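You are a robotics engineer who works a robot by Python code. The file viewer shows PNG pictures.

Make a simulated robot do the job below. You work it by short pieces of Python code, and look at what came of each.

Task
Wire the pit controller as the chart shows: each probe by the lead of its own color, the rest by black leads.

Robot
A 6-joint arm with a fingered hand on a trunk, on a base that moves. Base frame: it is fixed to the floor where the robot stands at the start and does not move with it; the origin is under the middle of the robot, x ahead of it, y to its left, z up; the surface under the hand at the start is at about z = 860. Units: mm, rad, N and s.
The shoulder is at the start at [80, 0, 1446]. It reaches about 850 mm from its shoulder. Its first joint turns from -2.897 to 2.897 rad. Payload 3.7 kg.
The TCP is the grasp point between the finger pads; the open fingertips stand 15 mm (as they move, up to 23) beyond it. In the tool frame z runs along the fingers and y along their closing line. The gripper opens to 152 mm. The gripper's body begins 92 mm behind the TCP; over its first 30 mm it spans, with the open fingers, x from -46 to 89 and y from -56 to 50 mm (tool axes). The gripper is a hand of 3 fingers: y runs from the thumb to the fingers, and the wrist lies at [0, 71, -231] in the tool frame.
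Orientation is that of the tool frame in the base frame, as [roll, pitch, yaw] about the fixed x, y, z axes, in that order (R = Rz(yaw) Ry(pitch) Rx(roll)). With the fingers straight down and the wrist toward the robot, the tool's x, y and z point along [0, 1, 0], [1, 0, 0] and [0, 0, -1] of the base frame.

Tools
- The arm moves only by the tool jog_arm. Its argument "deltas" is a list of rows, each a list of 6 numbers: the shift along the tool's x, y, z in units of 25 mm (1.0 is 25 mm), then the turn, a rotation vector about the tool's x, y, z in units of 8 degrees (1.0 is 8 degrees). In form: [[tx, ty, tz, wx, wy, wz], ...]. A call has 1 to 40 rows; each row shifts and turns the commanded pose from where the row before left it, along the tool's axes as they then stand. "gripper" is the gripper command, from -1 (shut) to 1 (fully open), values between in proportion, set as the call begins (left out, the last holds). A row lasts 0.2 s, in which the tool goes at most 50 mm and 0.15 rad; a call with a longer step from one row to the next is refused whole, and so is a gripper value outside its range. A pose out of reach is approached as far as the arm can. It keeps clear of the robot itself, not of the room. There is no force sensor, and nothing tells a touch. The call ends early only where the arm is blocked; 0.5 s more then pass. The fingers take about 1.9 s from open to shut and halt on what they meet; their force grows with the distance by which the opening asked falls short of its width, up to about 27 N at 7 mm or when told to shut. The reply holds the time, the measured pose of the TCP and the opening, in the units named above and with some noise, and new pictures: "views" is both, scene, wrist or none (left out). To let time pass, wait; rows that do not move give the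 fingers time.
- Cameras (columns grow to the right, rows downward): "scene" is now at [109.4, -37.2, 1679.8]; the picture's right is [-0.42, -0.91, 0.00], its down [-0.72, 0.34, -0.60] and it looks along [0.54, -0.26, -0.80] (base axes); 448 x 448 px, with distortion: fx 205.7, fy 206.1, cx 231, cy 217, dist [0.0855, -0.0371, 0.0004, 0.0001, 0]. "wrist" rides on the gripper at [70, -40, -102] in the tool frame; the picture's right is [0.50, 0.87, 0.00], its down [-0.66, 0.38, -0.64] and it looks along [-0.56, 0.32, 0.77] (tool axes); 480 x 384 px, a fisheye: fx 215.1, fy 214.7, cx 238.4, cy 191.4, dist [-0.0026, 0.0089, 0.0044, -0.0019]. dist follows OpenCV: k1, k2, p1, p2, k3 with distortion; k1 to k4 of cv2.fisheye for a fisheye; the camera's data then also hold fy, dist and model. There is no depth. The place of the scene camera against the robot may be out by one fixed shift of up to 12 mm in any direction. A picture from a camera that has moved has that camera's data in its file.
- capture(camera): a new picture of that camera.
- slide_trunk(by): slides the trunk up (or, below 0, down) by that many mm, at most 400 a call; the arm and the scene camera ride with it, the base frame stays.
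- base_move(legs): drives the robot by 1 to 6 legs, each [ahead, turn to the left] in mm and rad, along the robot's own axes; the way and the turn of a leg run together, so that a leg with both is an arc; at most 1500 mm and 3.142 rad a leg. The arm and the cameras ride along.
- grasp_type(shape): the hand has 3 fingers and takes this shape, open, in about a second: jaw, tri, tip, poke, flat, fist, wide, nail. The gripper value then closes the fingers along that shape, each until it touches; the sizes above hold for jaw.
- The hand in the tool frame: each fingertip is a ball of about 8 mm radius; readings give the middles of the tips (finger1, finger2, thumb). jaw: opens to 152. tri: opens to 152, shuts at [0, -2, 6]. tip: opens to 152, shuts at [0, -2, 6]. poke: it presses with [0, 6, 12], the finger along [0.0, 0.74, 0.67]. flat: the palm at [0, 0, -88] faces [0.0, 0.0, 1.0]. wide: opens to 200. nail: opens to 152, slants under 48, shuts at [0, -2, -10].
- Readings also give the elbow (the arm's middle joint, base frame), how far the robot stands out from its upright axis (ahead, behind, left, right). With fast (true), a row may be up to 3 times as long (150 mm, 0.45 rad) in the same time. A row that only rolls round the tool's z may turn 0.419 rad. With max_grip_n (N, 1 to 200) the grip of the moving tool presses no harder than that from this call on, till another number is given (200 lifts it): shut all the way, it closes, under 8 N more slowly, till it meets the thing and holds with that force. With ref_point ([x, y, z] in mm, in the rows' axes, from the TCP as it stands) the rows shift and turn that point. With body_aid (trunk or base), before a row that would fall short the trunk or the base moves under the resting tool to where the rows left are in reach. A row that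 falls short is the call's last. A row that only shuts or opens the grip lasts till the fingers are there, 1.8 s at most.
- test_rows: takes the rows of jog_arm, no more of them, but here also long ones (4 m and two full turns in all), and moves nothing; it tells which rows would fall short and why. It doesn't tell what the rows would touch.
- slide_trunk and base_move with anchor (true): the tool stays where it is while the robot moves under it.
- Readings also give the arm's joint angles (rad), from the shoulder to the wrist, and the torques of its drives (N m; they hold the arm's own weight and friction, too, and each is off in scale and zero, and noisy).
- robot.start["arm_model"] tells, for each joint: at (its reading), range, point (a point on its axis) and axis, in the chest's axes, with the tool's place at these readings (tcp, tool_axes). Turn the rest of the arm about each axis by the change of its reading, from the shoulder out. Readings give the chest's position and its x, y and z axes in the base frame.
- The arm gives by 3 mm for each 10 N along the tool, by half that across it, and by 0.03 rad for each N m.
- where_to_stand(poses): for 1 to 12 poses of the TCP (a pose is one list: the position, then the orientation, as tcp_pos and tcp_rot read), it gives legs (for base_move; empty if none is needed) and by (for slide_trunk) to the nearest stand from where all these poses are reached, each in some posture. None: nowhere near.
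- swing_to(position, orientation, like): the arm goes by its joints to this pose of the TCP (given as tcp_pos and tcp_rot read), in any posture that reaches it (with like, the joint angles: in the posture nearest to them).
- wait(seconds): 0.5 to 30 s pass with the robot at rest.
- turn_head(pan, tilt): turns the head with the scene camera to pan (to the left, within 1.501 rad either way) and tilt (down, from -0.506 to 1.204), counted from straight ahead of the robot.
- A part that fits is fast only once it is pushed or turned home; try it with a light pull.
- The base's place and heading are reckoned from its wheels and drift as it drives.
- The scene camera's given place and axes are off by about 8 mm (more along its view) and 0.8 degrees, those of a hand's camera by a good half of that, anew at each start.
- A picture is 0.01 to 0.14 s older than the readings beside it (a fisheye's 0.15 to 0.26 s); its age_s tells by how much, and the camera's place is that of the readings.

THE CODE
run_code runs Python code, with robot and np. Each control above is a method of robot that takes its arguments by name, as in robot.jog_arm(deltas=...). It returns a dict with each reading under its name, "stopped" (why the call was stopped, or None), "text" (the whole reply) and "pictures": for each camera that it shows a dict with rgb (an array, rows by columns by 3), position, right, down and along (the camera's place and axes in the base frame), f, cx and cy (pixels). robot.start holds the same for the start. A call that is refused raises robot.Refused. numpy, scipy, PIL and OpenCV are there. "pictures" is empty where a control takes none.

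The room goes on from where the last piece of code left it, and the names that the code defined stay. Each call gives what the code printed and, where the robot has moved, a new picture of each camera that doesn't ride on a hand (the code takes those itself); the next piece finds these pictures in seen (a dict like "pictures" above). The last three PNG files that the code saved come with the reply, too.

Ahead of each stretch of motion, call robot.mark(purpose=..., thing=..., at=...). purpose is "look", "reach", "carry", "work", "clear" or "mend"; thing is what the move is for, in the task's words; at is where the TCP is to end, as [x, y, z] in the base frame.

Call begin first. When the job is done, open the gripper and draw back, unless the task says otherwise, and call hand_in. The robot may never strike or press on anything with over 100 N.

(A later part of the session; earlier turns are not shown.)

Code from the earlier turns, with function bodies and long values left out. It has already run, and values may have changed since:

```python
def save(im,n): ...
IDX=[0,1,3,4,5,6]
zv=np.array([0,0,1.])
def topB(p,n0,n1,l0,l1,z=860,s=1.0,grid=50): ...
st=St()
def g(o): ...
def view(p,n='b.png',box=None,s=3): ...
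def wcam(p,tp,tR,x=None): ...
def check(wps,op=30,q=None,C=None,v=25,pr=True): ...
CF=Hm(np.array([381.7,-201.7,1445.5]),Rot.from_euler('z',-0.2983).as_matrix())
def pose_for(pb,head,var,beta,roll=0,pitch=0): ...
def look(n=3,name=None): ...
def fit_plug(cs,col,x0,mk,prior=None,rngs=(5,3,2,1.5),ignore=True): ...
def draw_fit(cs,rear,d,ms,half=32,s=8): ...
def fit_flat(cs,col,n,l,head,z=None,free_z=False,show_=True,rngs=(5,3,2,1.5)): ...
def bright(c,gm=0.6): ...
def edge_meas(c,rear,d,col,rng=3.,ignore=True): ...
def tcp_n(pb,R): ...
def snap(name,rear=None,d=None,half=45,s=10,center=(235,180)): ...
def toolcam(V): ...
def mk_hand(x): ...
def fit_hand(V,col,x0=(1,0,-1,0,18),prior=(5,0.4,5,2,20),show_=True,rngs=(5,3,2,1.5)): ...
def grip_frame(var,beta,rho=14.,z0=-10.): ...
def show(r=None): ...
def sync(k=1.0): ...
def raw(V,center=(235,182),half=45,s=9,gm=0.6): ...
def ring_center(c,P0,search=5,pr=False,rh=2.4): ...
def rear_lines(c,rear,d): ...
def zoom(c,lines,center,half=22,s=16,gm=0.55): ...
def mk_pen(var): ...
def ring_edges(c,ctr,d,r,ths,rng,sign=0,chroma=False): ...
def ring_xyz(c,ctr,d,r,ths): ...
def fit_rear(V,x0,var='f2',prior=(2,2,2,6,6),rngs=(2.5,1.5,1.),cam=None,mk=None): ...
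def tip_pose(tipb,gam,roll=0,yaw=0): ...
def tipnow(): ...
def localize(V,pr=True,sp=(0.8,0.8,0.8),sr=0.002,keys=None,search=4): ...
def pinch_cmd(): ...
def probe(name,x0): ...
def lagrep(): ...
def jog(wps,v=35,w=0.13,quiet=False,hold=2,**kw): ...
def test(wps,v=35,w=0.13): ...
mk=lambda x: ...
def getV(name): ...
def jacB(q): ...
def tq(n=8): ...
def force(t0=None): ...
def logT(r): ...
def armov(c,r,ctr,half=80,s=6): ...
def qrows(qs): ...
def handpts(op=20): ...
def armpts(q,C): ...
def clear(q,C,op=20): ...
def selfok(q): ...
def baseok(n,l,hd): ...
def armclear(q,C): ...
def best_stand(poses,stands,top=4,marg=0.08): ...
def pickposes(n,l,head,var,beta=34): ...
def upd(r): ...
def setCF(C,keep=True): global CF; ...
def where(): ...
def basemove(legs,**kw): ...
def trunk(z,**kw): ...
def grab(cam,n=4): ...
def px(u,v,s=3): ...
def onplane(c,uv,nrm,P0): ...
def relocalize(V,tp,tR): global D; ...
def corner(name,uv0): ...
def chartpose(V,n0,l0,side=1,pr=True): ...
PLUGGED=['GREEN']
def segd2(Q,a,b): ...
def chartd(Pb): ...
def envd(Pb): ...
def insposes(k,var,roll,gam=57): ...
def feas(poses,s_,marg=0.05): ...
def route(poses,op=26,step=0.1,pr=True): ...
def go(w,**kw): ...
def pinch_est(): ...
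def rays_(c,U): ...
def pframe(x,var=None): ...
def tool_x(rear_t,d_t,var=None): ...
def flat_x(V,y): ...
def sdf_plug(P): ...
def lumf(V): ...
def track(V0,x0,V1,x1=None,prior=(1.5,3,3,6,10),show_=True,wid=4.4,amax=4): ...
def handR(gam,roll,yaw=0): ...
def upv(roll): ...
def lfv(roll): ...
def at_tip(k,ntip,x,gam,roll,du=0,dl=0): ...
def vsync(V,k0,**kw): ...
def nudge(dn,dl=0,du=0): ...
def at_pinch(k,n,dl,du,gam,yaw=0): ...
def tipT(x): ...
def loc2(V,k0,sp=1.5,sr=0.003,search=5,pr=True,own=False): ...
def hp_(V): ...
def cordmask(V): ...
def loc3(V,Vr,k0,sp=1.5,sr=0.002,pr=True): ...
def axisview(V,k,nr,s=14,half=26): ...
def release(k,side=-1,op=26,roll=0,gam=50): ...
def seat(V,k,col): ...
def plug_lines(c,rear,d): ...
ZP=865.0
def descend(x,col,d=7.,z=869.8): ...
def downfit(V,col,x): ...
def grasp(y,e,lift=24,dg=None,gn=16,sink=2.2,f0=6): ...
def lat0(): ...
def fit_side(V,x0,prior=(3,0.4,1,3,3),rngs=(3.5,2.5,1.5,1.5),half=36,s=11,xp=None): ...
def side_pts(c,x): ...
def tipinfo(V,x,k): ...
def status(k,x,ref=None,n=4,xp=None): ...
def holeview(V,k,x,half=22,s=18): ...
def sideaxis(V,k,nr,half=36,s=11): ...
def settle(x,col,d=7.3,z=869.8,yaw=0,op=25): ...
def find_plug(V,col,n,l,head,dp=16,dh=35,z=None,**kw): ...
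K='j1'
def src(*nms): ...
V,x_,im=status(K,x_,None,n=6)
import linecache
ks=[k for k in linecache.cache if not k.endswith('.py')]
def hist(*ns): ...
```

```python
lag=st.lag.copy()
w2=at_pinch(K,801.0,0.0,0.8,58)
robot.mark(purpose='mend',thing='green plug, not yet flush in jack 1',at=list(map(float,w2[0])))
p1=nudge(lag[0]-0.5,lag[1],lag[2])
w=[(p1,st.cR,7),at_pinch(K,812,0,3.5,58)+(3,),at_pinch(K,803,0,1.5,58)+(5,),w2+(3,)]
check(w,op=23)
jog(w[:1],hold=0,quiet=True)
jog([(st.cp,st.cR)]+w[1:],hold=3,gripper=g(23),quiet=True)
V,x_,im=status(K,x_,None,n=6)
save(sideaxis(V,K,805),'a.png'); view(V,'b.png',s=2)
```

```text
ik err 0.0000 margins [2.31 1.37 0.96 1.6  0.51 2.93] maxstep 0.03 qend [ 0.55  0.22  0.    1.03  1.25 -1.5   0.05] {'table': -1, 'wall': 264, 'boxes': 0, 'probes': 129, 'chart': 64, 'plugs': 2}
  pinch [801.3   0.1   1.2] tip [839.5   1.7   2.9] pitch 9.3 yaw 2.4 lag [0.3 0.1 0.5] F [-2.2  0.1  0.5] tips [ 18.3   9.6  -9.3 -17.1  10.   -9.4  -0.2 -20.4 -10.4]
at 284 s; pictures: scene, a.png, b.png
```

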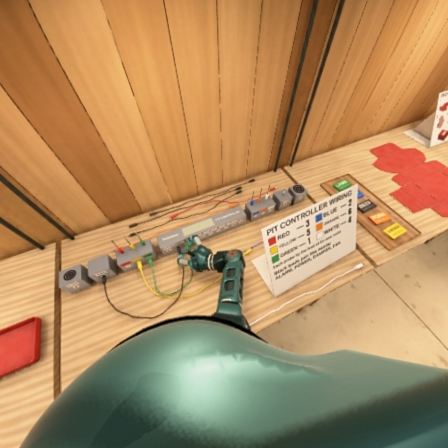

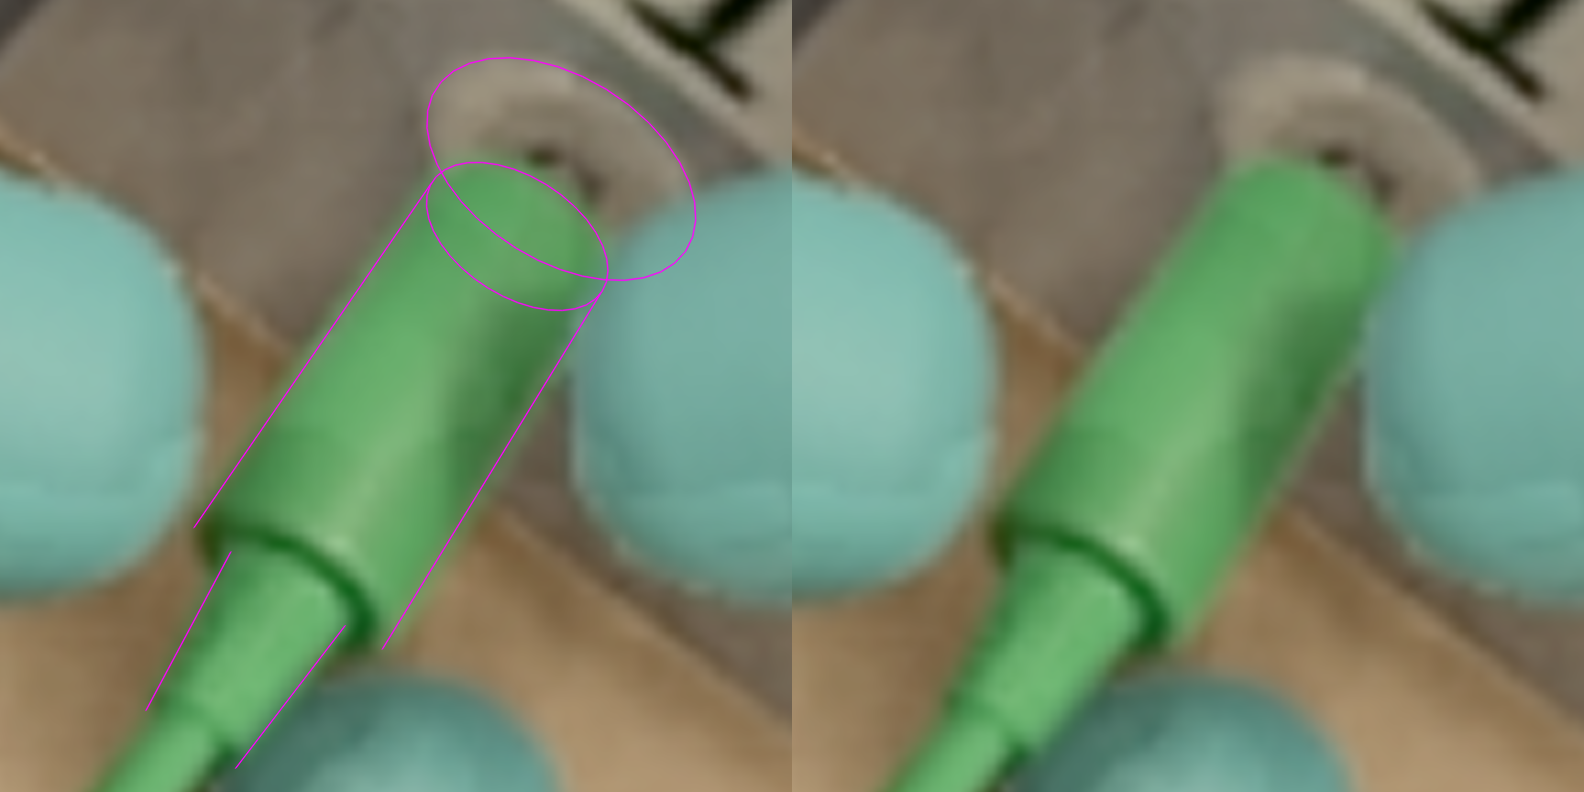

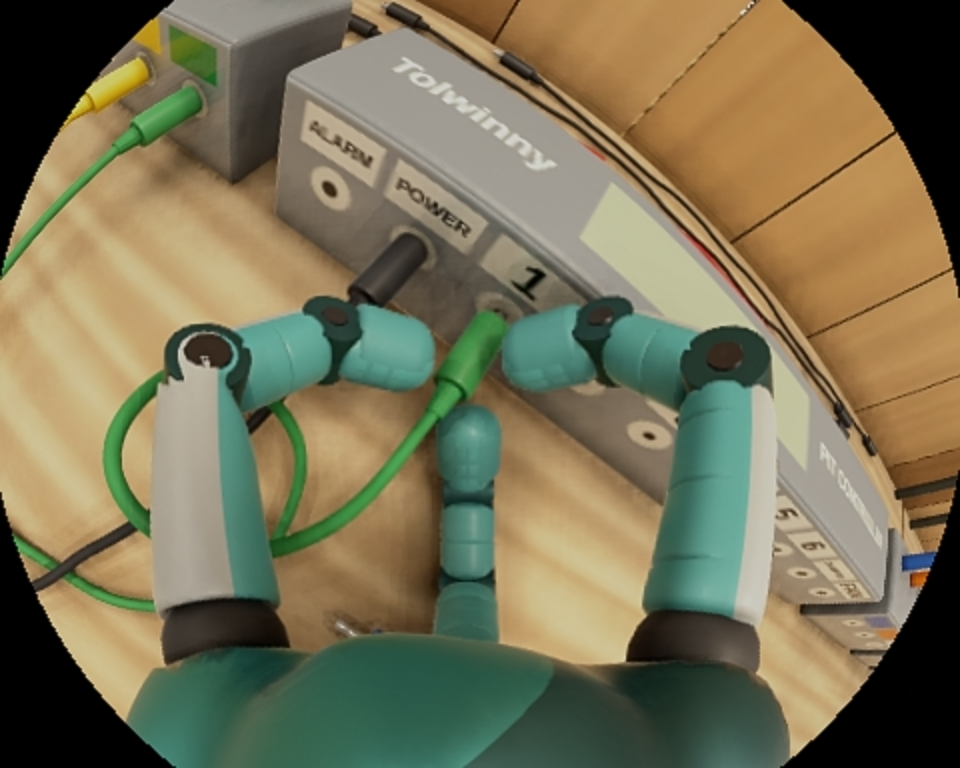

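```python
robot.mark(purpose='work',thing='green plug home in jack 1',at=list(map(float,nudge(10))))
jog([(nudge(-0.3,0,-0.5),st.cR)],hold=3,gripper=-1,max_grip_n=24,quiet=True); print(st.tips.ravel())
V,x_,im=status(K,x_,None,n=4); im0=sideaxis(V,K,805)[:,:792]
jog([(nudge(9),st.cR,3)],hold=2,quiet=True)
V,x_,im=status(K,x_,None,n=4)
save(np.hstack([im0,sideaxis(V,K,811)[:,:792]]),'a.png')
```

```text
[  6.7   4.9 -12.2 -12.    7.3 -10.6   0.6 -15.6  -9.9]
  pinch [799.9  -0.1   0.6] tip [838.1   1.4   2.3] pitch 9.3 yaw 2.4 lag [-0.8 -0.2  0.3] F [-2.9  1.1  0.6] tips [  6.7   4.9 -12.2 -12.    7.3 -10.6   0.6 -15.6  -9.9]
  pinch [800.7   0.4  -0.3] tip [838.9   1.9   1. ] pitch 8.7 yaw 2.4 lag [-9.   0.3 -0.6] F [11.9  0.2  0. ] tips [  5.3   2.8 -15.3 -12.3   7.1  -9.1   0.  -14.3 -10.2]
at 288 s; pictures: scene, a.png
```

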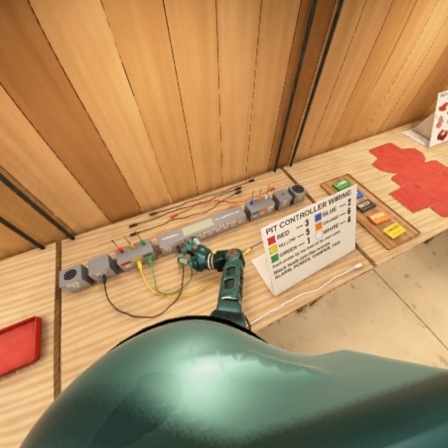

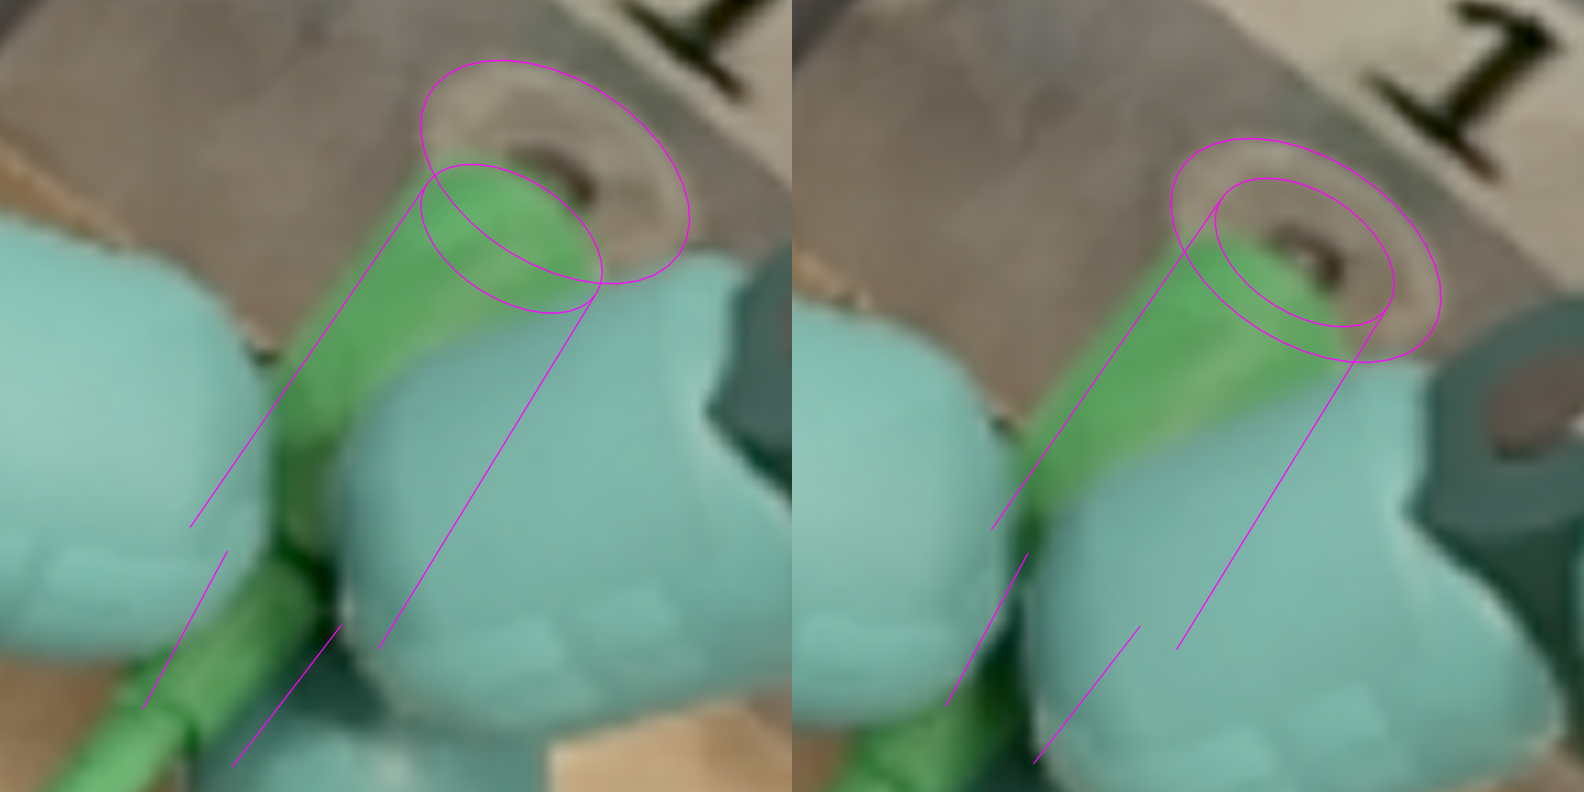

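```python
jog([(nudge(-2.5,-0.5,3.0),st.cR,2),(nudge(0.5,-0.6,4.6),st.cR,2)],hold=3,quiet=True)
V,x_,im=status(K,x_,None,n=4)
save(sideaxis(V,K,811),'a.png')
```

```text
pinch [804.8   0.2   2.2] tip [843.    1.9   3.3] pitch 8.5 yaw 2.6 lag [-5.4  0.8 -2.8] F [ 8.3 -1.4  1.6] tips [ -5.9  -3.7 -20.6 -12.2   6.6  -8.3  -0.1 -14.2  -9.1]
at 289 s; pictures: scene, a.png
```

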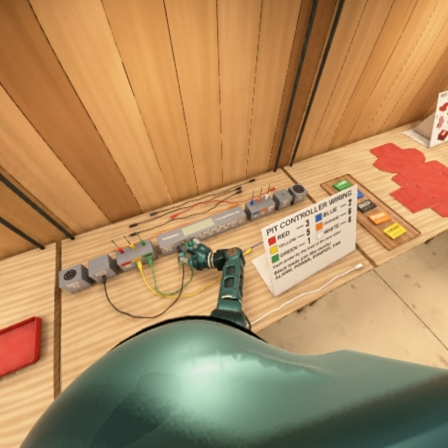

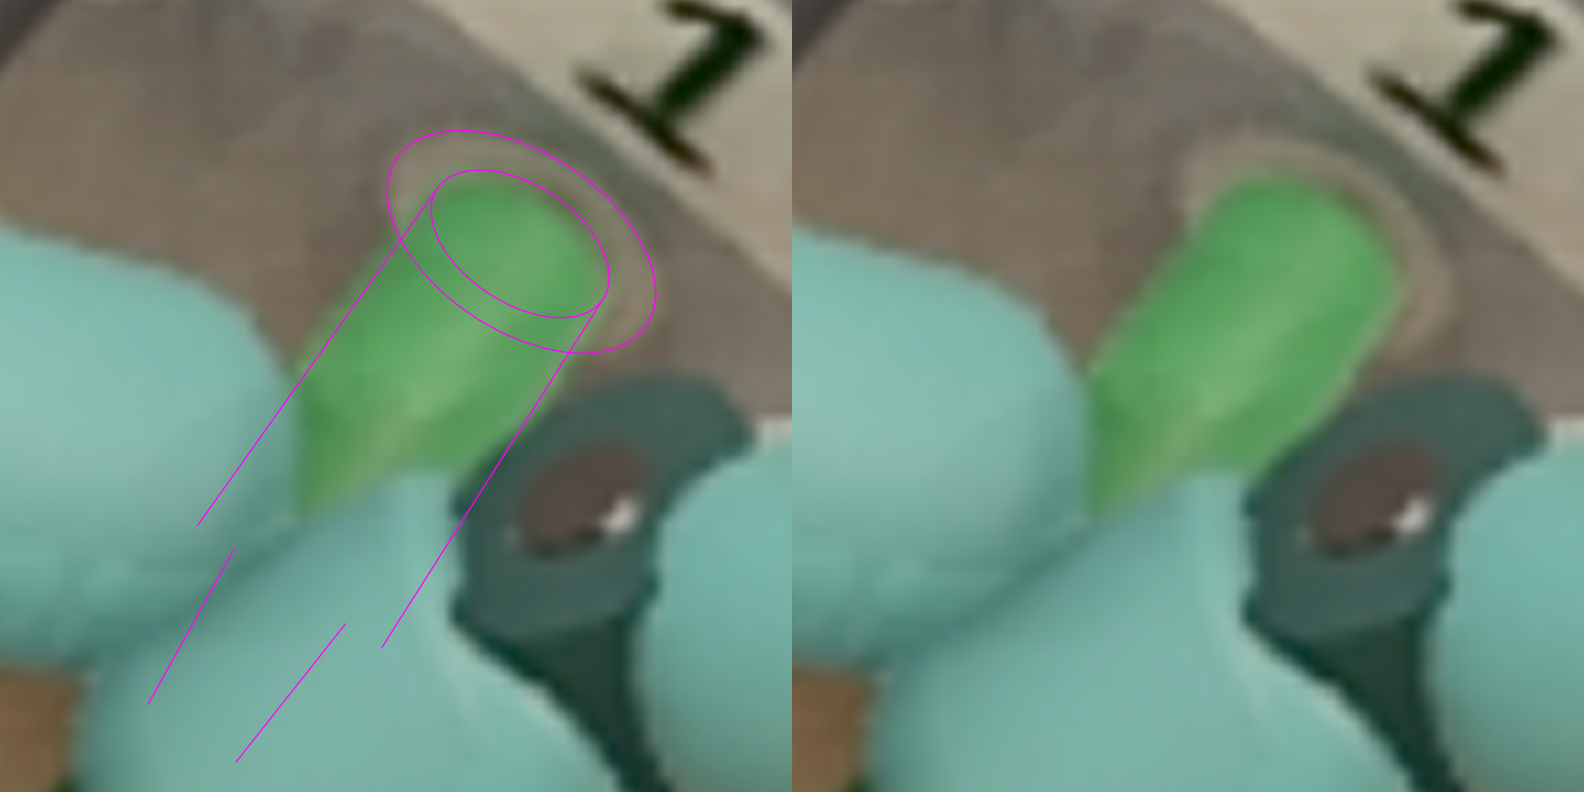

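```python
jog([(nudge(3.0,0,-1.0),st.cR,3)],hold=1,quiet=True); st.lag[0]-=2.8
V=release(K,roll=5,gam=45); PLUGGED.append(K); save(seat(V,K,'green'),'z.png'); view(V,'w.png',s=2)
S=grab('scene',8); save(topB(S,560,880,-480,240,z=865,s=2.2),'t.png')
```

```text
test(10 rows): every row is in reach
t 294.2 pinch [ 790.5 -182.5  947.6] fk-cmd [ 0.5 -1.  -0.4] [ 0.21 -0.01 -0.12] open 26.1 rho [22.1 23.1 20.7] z [ -9.7 -11.2  -9.9] tipz [967.9 943.6 947.3] 
   q [0.511, 0.265, 0.0, 1.445, 0.782, -1.829, 0.29] tq [-0.39, 10.29, -0.56, 4.14, 0.85, 0.29, -0.17]
loc2 [-0.21 -0.   -0.2 ] [ 0.02 -0.01  0.16] [('cALARM', [-0.0, -0.0]), ('j2', [0.0, 0.1]), ('j3', [0.0, 0.0]), ('j4', [-0.0, -0.1]), ('j5', [0.0, -0.2])]
seat j1 rear [ 810.4 -143.5  904.3] sd [0.3 0.2 1.4] med 0.09
at 294 s; pictures: scene, z.png, w.png, t.png
```

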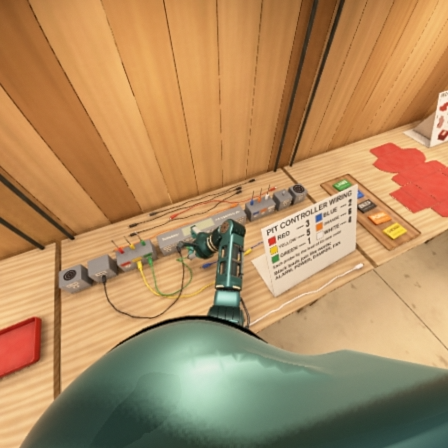

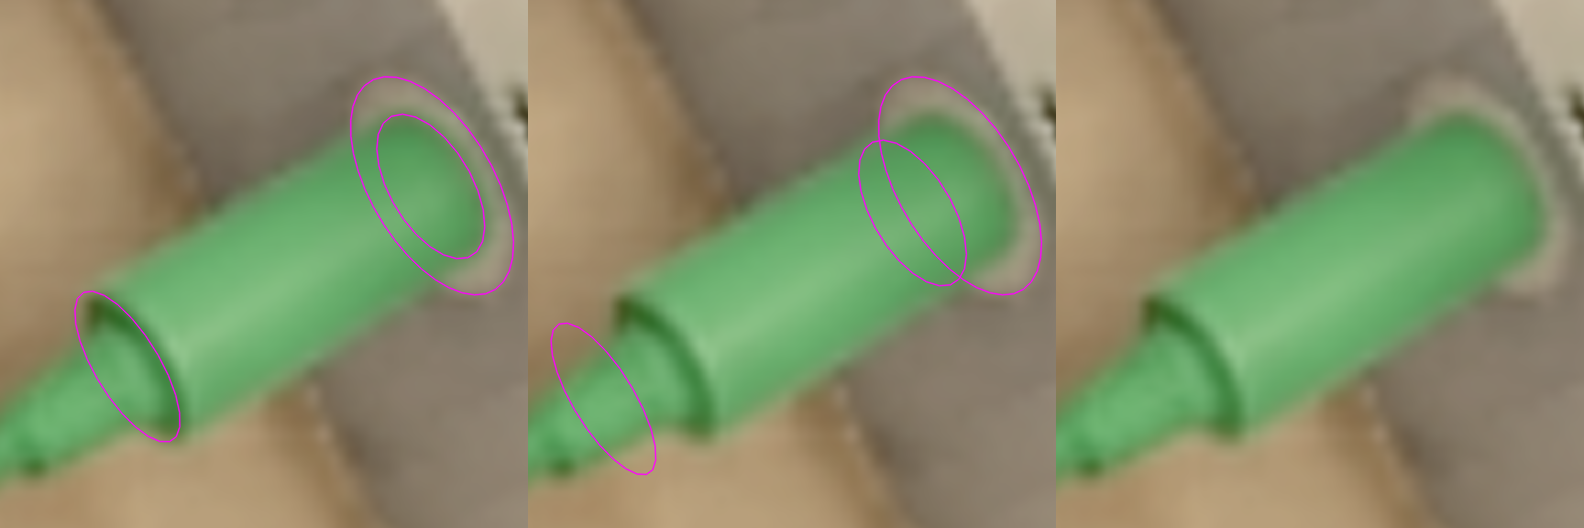

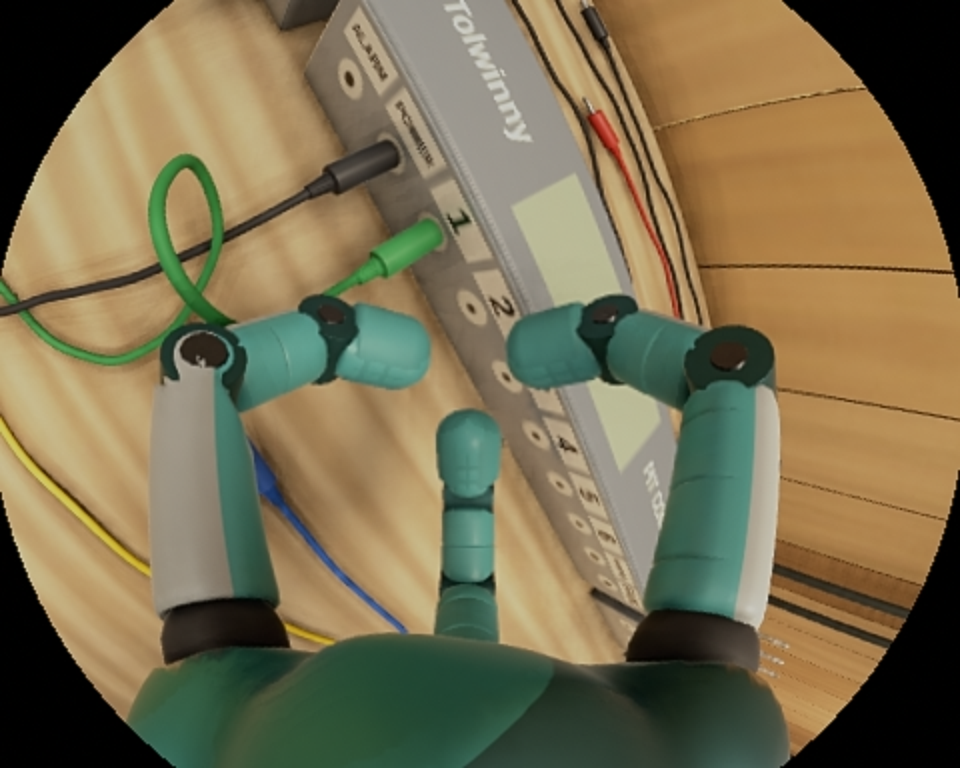

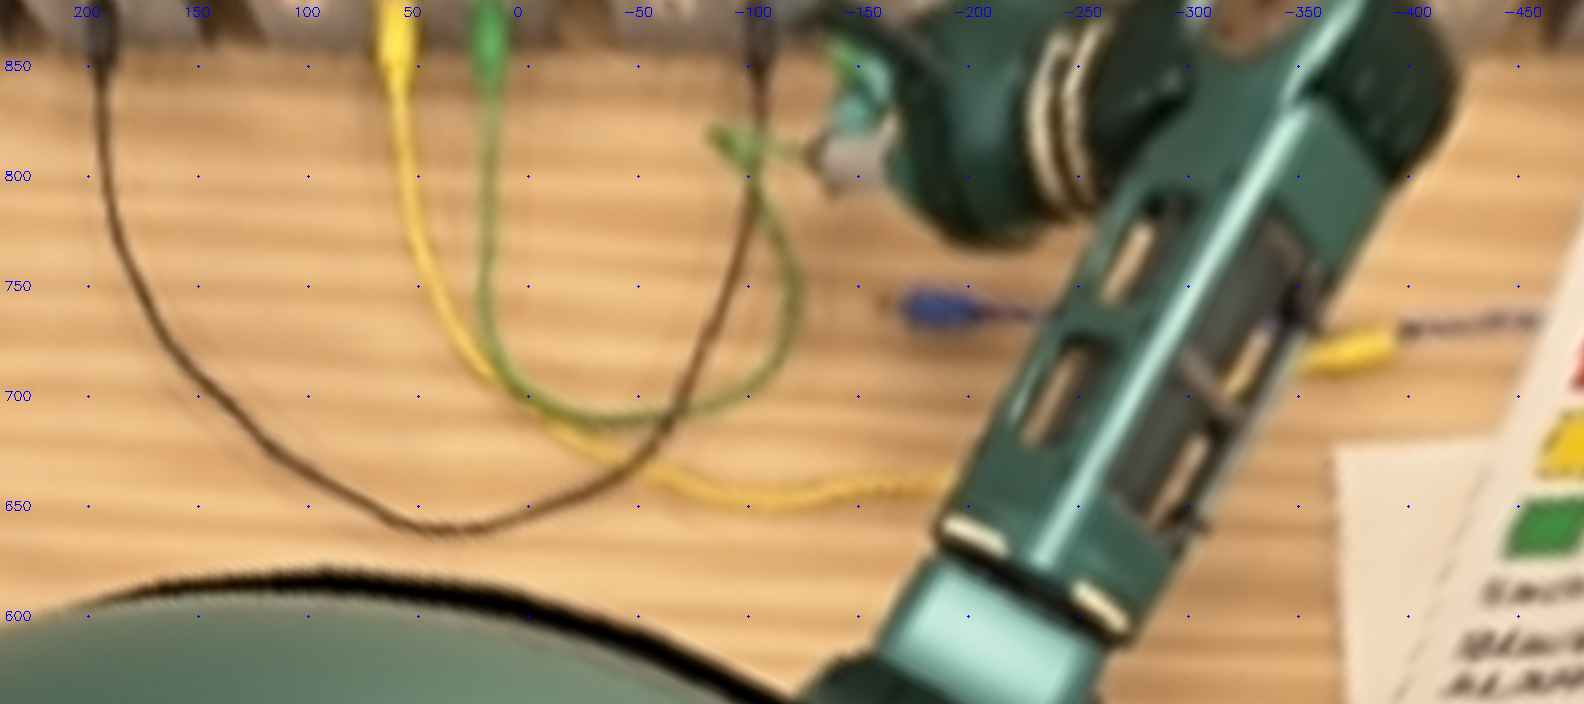

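```python
where()
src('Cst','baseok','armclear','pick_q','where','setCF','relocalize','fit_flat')
for z in (1445,1400,1370,1340,1310,1290):
    for hd in (84,90):
        a=feas(pickposes(730,-199,hd,'f2'),(264.8,-86.9,-0.6,z)); b=feas(insposes('j2','f2',29),(264.8,-86.9,-0.6,z))
        print(z,hd,None if a is None else (a[0][-1].round(2),np.round(a[1:],2)),None if b is None else (b[0][-1].round(2),np.round(b[1:],2)))
```

```text
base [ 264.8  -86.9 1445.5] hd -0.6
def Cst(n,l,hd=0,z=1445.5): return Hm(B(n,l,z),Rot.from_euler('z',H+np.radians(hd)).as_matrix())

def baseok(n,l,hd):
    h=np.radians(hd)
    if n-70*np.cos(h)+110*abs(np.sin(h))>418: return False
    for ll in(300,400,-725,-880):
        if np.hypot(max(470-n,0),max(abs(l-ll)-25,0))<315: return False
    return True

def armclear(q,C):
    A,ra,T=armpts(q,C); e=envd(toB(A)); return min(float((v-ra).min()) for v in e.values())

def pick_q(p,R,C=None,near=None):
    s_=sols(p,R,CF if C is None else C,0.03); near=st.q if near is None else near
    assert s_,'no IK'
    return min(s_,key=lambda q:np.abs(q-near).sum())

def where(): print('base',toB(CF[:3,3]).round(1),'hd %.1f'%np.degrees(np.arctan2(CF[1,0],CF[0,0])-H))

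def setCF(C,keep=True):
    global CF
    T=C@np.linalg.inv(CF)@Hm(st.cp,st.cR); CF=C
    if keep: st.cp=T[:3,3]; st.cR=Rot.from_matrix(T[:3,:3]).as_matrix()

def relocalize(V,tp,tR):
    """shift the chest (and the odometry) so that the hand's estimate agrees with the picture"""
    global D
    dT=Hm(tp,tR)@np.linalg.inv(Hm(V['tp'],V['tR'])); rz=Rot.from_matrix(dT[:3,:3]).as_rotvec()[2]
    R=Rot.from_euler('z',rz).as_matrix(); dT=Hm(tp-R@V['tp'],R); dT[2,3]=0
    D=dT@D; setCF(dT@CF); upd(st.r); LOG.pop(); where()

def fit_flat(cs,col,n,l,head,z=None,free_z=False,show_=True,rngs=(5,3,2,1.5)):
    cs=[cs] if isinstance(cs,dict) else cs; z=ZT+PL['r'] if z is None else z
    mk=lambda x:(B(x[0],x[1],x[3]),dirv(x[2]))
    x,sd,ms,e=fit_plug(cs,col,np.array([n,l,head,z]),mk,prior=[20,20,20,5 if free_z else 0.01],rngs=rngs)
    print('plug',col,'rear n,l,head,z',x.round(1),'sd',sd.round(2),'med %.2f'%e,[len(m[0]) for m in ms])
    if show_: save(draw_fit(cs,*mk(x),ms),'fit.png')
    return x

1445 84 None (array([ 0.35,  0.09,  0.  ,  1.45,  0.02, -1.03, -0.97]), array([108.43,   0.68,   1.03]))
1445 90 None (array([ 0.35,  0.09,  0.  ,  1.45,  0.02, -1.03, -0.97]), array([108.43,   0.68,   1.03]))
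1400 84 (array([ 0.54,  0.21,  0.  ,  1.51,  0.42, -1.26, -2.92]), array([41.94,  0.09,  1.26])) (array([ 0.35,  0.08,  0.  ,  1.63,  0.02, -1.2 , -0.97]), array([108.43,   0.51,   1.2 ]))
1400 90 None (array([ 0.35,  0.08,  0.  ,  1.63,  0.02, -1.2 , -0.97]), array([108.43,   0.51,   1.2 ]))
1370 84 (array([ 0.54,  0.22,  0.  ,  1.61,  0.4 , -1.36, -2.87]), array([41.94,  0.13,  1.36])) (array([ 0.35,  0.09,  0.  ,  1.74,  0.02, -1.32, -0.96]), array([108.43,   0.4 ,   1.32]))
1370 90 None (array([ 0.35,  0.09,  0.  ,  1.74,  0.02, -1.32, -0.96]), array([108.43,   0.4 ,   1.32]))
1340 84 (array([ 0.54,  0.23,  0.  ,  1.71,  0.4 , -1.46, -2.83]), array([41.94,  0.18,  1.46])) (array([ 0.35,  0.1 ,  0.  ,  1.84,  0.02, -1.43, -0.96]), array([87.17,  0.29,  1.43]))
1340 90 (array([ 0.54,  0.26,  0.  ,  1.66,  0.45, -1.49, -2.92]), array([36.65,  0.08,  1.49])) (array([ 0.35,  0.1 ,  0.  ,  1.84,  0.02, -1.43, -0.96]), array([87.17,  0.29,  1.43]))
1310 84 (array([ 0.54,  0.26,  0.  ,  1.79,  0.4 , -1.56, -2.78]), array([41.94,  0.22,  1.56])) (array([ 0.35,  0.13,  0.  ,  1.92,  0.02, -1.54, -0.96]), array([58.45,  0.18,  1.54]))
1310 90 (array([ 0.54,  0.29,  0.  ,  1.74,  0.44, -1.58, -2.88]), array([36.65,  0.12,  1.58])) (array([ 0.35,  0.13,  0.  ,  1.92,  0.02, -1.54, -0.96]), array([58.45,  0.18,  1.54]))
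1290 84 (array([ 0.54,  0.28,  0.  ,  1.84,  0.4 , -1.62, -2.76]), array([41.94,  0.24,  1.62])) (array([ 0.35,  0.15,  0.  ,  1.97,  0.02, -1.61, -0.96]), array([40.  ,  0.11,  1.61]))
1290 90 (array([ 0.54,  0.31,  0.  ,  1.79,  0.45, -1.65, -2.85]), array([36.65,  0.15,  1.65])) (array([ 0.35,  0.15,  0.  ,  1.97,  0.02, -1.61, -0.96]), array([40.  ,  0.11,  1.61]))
at 294 s; pictures: none, as the robot has not moved
```

```python
VAR='f2'; TIPL=41.5; ROLL=0
dz=CF[2,3]-1340
pre=pose_for((729,-201,908+dz),88,'f2',34)
w,cl=route([pre])
robot.mark(purpose='reach',thing='left plug of the blue lead',at=list(map(float,pre[0]-zv*dz)))
if min(cl.values())>8 and go(w,hold=0):
    trunk(1340)
    V=look(4,'bL'); x=find_plug(V,'blue',730,-206,88,dp=16,dh=20,z=ZP); view(V,'w.png',s=2)
```

```text
rows 29 qend [ 0.55  0.29  0.    1.78  0.43 -1.6  -2.84] {'table': 79, 'wall': 256, 'boxes': 34, 'probes': 147, 'chart': 45, 'plugs': 45} selfok True
test(29 rows): every row is in reach
t 300.5 pinch [ 729.  -202.  1012.6] fk-cmd [ 0.1 -1.  -0.9] [-0.01 -0.07 -0.22] open 26.1 rho [22.1 23.1 20.7] z [ -9.7 -11.2  -9.9] tipz [1010.  1030.4 1010.3] 
   q [0.548, 0.286, 0.0, 1.77, 0.431, -1.593, -2.843] tq [-0.06, 10.55, -0.2, 4.27, 0.49, 0.56, -0.02]
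base [ 264.8  -86.9 1340. ] hd -0.6
t 302.3 pinch [ 729.  -202.1  907.9] fk-cmd [ 0.  -1.1 -0.1] [-0.04 -0.15 -0.2 ] open 26.1 rho [22.1 23.1 20.7] z [ -9.7 -11.2  -9.9] tipz [905.3 925.7 905.6] 
   q [0.548, 0.286, 0.0, 1.773, 0.431, -1.595, -2.843] tq [-0.26, 9.9, -0.87, 4.81, 0.54, 0.62, -0.04]
coarse [   0.88  723.   -195.     84.  ]
plug blue rear n,l,head,z [ 723.5 -195.9   85.9  865. ] sd [0.2  0.5  0.73 0.01] med 0.30 [34]
at 302 s; pictures: scene, fit.png, w.png
```

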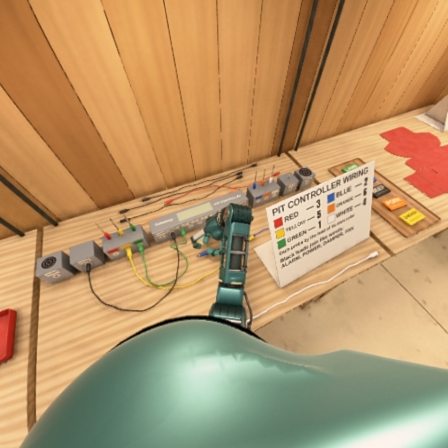

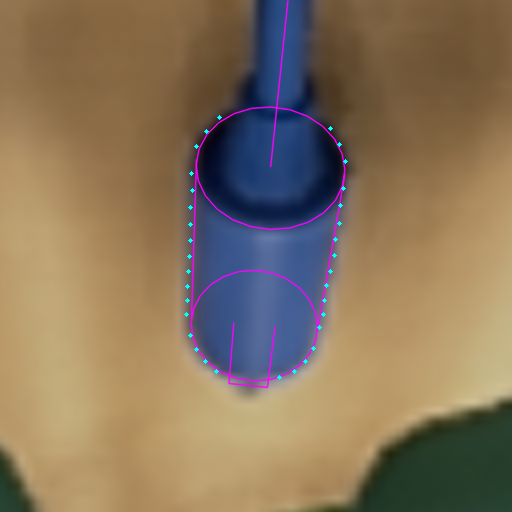

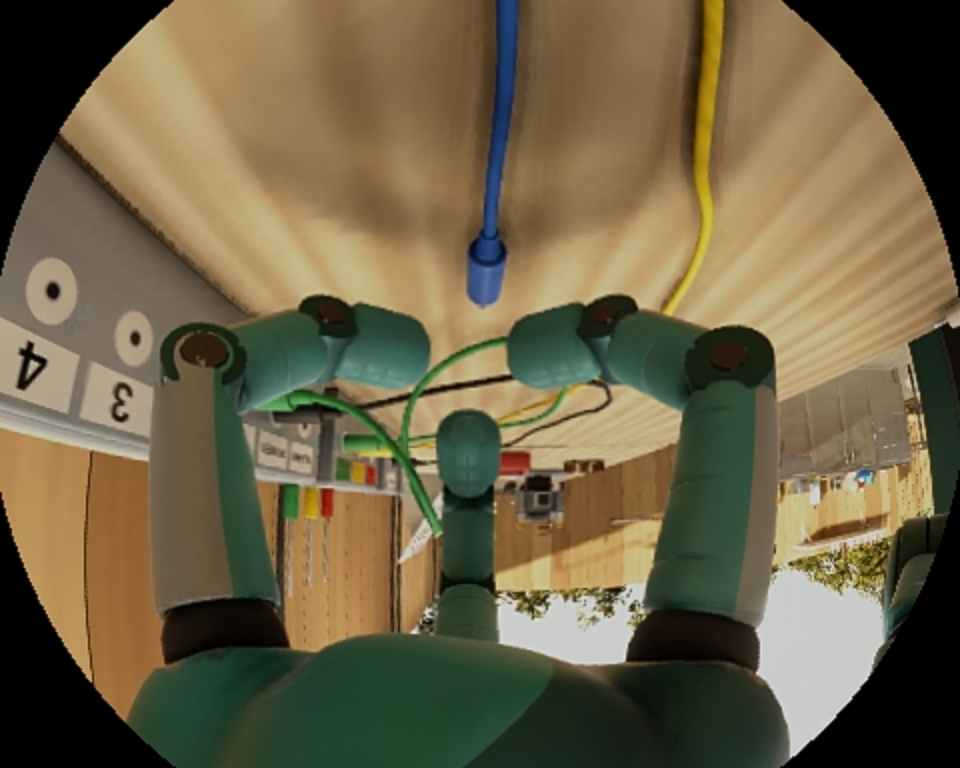

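```python
Vd,y,e=descend(x,'blue'); view(Vd,'w.png',s=2)
if np.abs(e-[7.3,0]).max()<3 and abs(y[2]-x[2])<4:
    REF=(Vd,flat_x(Vd,y)); V=grasp(y,e,dg=7.3,sink=2.0)
    xt,im=track(REF[0],REF[1],V); save(im,'fit2.png')
```

```text
ik err 0.0000 margins [2.33 1.36 0.79 2.44 0.45 0.16] maxstep 0.05 qend [ 0.52  0.21  0.    1.73  0.41 -1.47 -2.84] {'table': -2, 'wall': 317, 'boxes': 49, 'probes': 205, 'chart': 44, 'plugs': 65}
t 304.2 pinch [ 724.4 -188.7  871.8] fk-cmd [0.3 0.2 2. ] [-0.24  0.06  0.27] open 26.2 rho [21.  23.1 20.7] z [ -9.8 -11.2  -9.9] tipz [870.1 889.5 869.5] 
   q [0.52, 0.218, 0.0, 1.731, 0.403, -1.477, -2.841] tq [-0.32, 7.98, -0.84, 3.08, -0.01, 0.68, -0.2]
plug blue rear n,l,head,z [ 723.6 -198.3   85.8  865.2] sd [0.15 0.36 0.4  0.01] med 0.22 [37]
pinch ahead of rear 9.7, left -0.0
closed 11.8 [ 13.    8.4  -9.9  -7.3   5.  -13.2   0.5 -13.9 -10.3] [ 723.  -192.1  870.1]
lifted 11.2
t 309.1 pinch [ 723.6 -190.9  893.1] fk-cmd [-0.3  0.4 -0.7] [ 0.01 -0.07  0.32] open 8.9 rho [13.8  5.4 13.3] z [-10.3 -15.3  -9.6] tipz [893.7 904.4 893. ] 
   q [0.529, 0.236, 0.0, 1.789, 0.41, -1.548, -2.819] tq [-0.15, 9.72, -0.86, 4.4, 0.45, 0.53, 0.01]
track [-6.45  0.01 -5.06 -0.28 33.57] ncc [0.85 0.83] tip(tool) [-16.9    9.53  13.59]
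at 309 s; pictures: scene, fit.png, w.png, fit2.png
```

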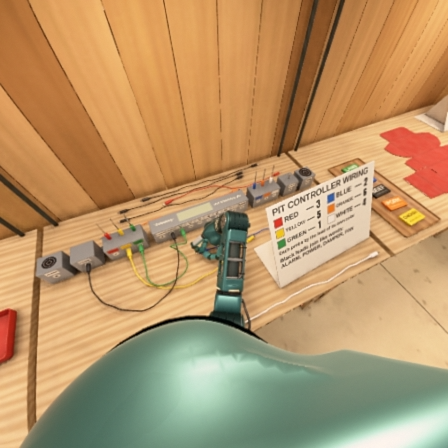

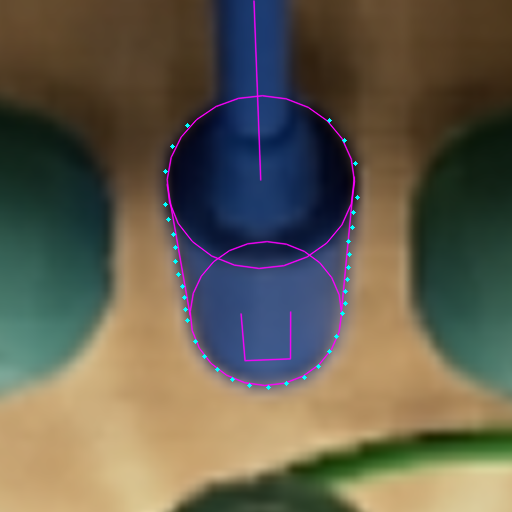

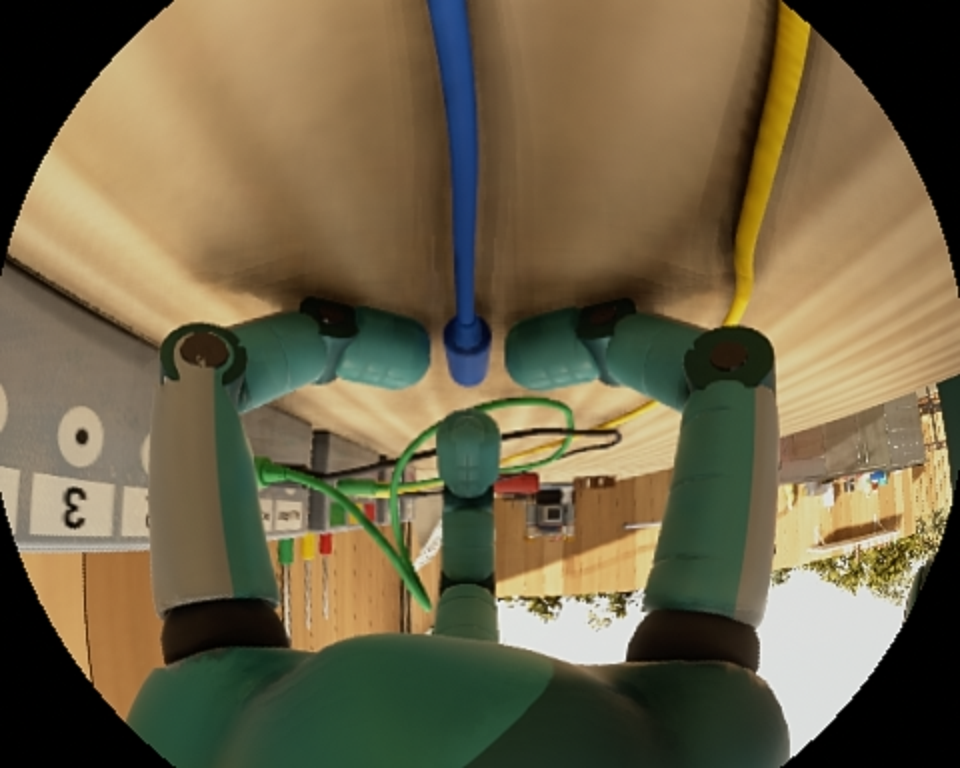

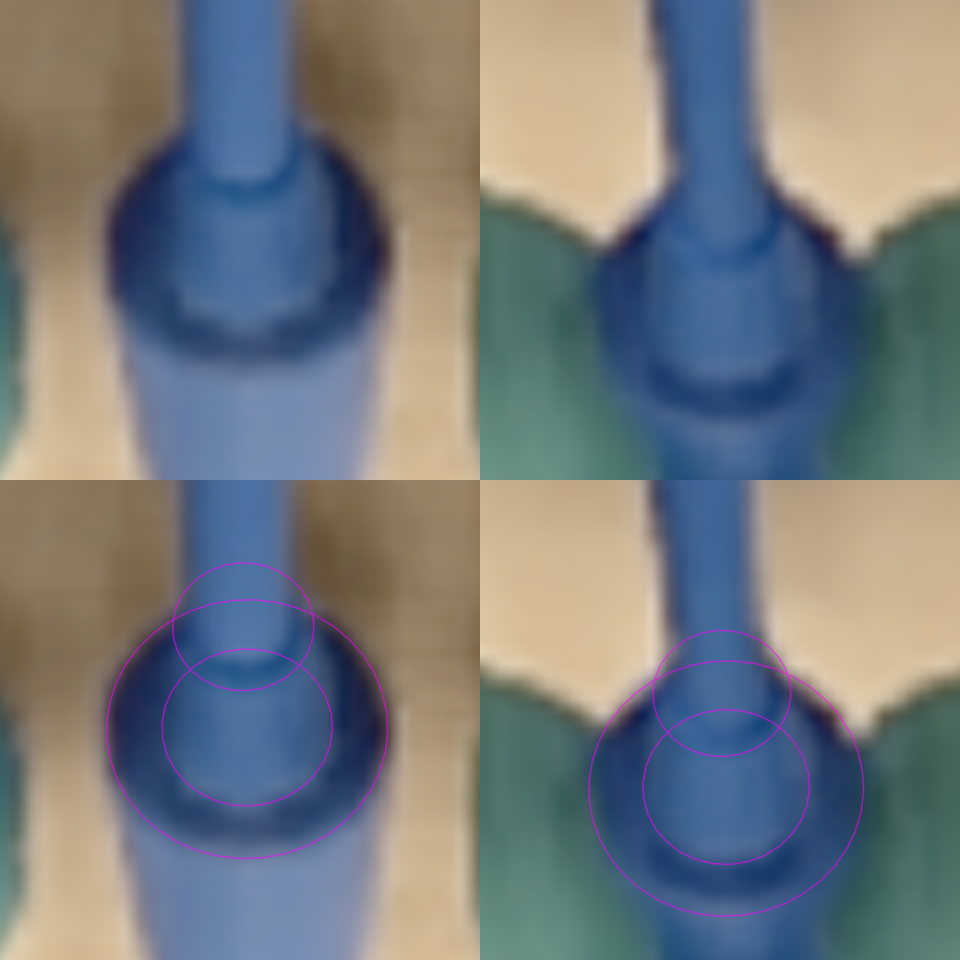

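```python
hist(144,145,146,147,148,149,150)
K='j2'; ROLL=29
tg=at_tip(K,829,xt,44,ROLL)
v1=pose_for((745,-200,915),50,'f2',38,10); v2=pose_for((772,-190,912),12,'f2',42,24)
w,cl=route([v1,v2,tg],op=10)
```

```text
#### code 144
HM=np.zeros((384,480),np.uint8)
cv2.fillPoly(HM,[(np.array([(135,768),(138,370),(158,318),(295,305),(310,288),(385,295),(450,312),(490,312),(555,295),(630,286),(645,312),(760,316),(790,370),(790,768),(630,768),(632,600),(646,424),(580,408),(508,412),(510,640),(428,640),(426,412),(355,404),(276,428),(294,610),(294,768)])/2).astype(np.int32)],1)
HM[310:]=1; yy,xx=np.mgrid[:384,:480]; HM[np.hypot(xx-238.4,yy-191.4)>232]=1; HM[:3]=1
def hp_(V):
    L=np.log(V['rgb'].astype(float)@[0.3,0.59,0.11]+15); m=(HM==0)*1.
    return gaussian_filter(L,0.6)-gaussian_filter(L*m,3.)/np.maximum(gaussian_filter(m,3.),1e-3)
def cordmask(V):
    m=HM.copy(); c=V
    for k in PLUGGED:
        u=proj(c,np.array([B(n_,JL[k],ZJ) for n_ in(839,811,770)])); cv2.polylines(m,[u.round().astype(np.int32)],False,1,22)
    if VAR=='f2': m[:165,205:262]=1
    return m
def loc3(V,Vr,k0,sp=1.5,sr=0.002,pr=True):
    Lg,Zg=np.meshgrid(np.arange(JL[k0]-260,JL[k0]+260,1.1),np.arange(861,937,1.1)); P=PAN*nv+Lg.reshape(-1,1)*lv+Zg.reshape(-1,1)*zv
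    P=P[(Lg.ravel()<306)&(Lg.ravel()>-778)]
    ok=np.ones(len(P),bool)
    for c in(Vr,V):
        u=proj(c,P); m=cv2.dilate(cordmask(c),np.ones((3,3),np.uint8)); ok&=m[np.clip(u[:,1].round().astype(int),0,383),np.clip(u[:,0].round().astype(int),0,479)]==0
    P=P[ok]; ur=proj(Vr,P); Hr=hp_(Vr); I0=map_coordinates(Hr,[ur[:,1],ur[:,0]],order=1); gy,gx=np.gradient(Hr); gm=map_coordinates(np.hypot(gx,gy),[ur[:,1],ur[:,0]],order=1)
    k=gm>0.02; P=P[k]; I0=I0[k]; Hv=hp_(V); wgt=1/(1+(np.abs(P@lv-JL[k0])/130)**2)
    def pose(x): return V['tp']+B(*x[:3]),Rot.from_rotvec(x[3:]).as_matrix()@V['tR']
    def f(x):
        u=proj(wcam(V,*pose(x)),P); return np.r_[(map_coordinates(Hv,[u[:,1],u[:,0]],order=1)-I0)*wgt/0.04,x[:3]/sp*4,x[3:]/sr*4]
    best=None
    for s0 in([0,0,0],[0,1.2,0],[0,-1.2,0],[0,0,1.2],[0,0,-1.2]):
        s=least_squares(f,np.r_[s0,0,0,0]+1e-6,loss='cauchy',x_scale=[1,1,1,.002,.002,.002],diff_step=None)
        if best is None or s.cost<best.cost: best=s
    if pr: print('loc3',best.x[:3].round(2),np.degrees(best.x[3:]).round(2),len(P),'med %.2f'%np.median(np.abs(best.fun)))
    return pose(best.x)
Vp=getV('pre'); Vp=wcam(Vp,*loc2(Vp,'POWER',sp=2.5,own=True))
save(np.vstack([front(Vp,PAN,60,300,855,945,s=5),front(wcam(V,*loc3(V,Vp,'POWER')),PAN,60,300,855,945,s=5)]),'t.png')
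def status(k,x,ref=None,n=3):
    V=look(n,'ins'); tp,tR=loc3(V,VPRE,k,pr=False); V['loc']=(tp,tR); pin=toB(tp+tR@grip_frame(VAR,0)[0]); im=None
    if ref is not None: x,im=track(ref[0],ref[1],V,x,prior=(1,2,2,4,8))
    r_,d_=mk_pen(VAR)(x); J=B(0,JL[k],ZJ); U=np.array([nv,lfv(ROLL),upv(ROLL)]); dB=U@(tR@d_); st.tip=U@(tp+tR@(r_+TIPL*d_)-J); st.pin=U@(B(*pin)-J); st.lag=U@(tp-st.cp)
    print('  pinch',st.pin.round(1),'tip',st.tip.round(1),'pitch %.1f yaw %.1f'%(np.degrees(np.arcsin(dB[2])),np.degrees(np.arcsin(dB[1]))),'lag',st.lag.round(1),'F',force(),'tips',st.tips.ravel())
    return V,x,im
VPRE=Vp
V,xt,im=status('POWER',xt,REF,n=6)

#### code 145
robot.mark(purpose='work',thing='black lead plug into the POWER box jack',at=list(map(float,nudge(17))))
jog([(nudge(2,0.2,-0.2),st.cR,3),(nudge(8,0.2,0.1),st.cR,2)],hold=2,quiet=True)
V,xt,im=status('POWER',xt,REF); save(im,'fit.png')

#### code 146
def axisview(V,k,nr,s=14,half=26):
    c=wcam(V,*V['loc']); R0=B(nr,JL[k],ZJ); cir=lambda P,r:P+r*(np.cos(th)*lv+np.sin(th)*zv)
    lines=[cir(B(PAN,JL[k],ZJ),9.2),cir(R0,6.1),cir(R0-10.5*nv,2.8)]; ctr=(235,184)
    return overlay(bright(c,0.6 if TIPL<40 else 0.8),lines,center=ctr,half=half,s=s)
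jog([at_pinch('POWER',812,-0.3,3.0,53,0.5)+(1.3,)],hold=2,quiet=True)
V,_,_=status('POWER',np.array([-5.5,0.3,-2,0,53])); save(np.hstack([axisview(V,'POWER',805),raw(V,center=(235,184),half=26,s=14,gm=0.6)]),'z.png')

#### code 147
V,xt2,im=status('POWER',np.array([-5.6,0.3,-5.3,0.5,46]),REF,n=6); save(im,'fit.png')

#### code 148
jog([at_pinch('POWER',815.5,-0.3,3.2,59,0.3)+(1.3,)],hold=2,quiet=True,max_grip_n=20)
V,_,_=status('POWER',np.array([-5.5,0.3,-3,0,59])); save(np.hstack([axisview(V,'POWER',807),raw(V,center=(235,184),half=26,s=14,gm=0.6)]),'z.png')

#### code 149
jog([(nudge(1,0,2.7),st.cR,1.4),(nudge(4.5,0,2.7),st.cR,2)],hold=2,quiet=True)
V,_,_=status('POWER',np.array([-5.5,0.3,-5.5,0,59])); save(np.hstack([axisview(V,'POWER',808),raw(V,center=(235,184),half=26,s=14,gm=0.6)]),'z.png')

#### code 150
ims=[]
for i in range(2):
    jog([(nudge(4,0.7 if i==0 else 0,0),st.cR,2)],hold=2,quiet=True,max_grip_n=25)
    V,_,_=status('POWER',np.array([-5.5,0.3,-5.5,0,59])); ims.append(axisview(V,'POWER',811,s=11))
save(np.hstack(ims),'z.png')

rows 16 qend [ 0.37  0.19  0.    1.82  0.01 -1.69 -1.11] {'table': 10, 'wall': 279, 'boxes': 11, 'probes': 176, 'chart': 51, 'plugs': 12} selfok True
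at 309 s; pictures: none, as the robot has not moved
```

```python
robot.mark(purpose='carry',thing='blue plug to jack 2',at=list(map(float,tg[0])))
go(w,hold=3)
V=look(6,'pre'); tp,tR=vsync(V,K,own=True,sp=2.5); VPRE=wcam(V,tp,tR); T0q=np.array(st.r['joint torques'])[IDX]
V,xt,im=status(K,xt,REF,n=6); save(im,'fit.png'); view(V,'w.png',s=2)
```

```text
test(16 rows): every row is in reach
t 313.2 pinch [ 792.5 -180.5  898.1] fk-cmd [-1.1 -0.6 -0.3] [ 0.14 -0.1   0.19] open 8.4 rho [13.8  4.9 13.3] z [-10.3 -16.2  -9.6] tipz [904.7 909.1 892.5] 
   q [0.374, 0.192, 0.0, 1.82, 0.016, -1.682, -1.117] tq [-0.45, 9.63, -0.11, 4.7, 0.23, 0.63, -0.01]
loc2 [ 0.73  0.95 -0.13] [-0.01  0.    0.04] [('j3', [0.0, -0.0]), ('j4', [-0.1, 0.1]), ('cDAMPER', [0.0, 0.0]), ('cFAN', [0.1, -0.1])]
base [ 265.4  -86.3 1340. ] hd -0.6
track [-6.22  0.1  -4.73  3.74 38.17] ncc [0.82 0.89] tip(tool) [-13.96  11.3   15.47]
  pinch [793.2   0.1  -1.9] tip [828.7   3.2  -3. ] pitch 5.8 yaw 4.3 lag [-0. -0.  0.] F [0. 0. 0.] tips [ 11.6   7.5 -10.3  -4.4   2.2 -16.2  -0.2 -13.3  -9.6]
at 313 s; pictures: scene, fit.png, w.png
```

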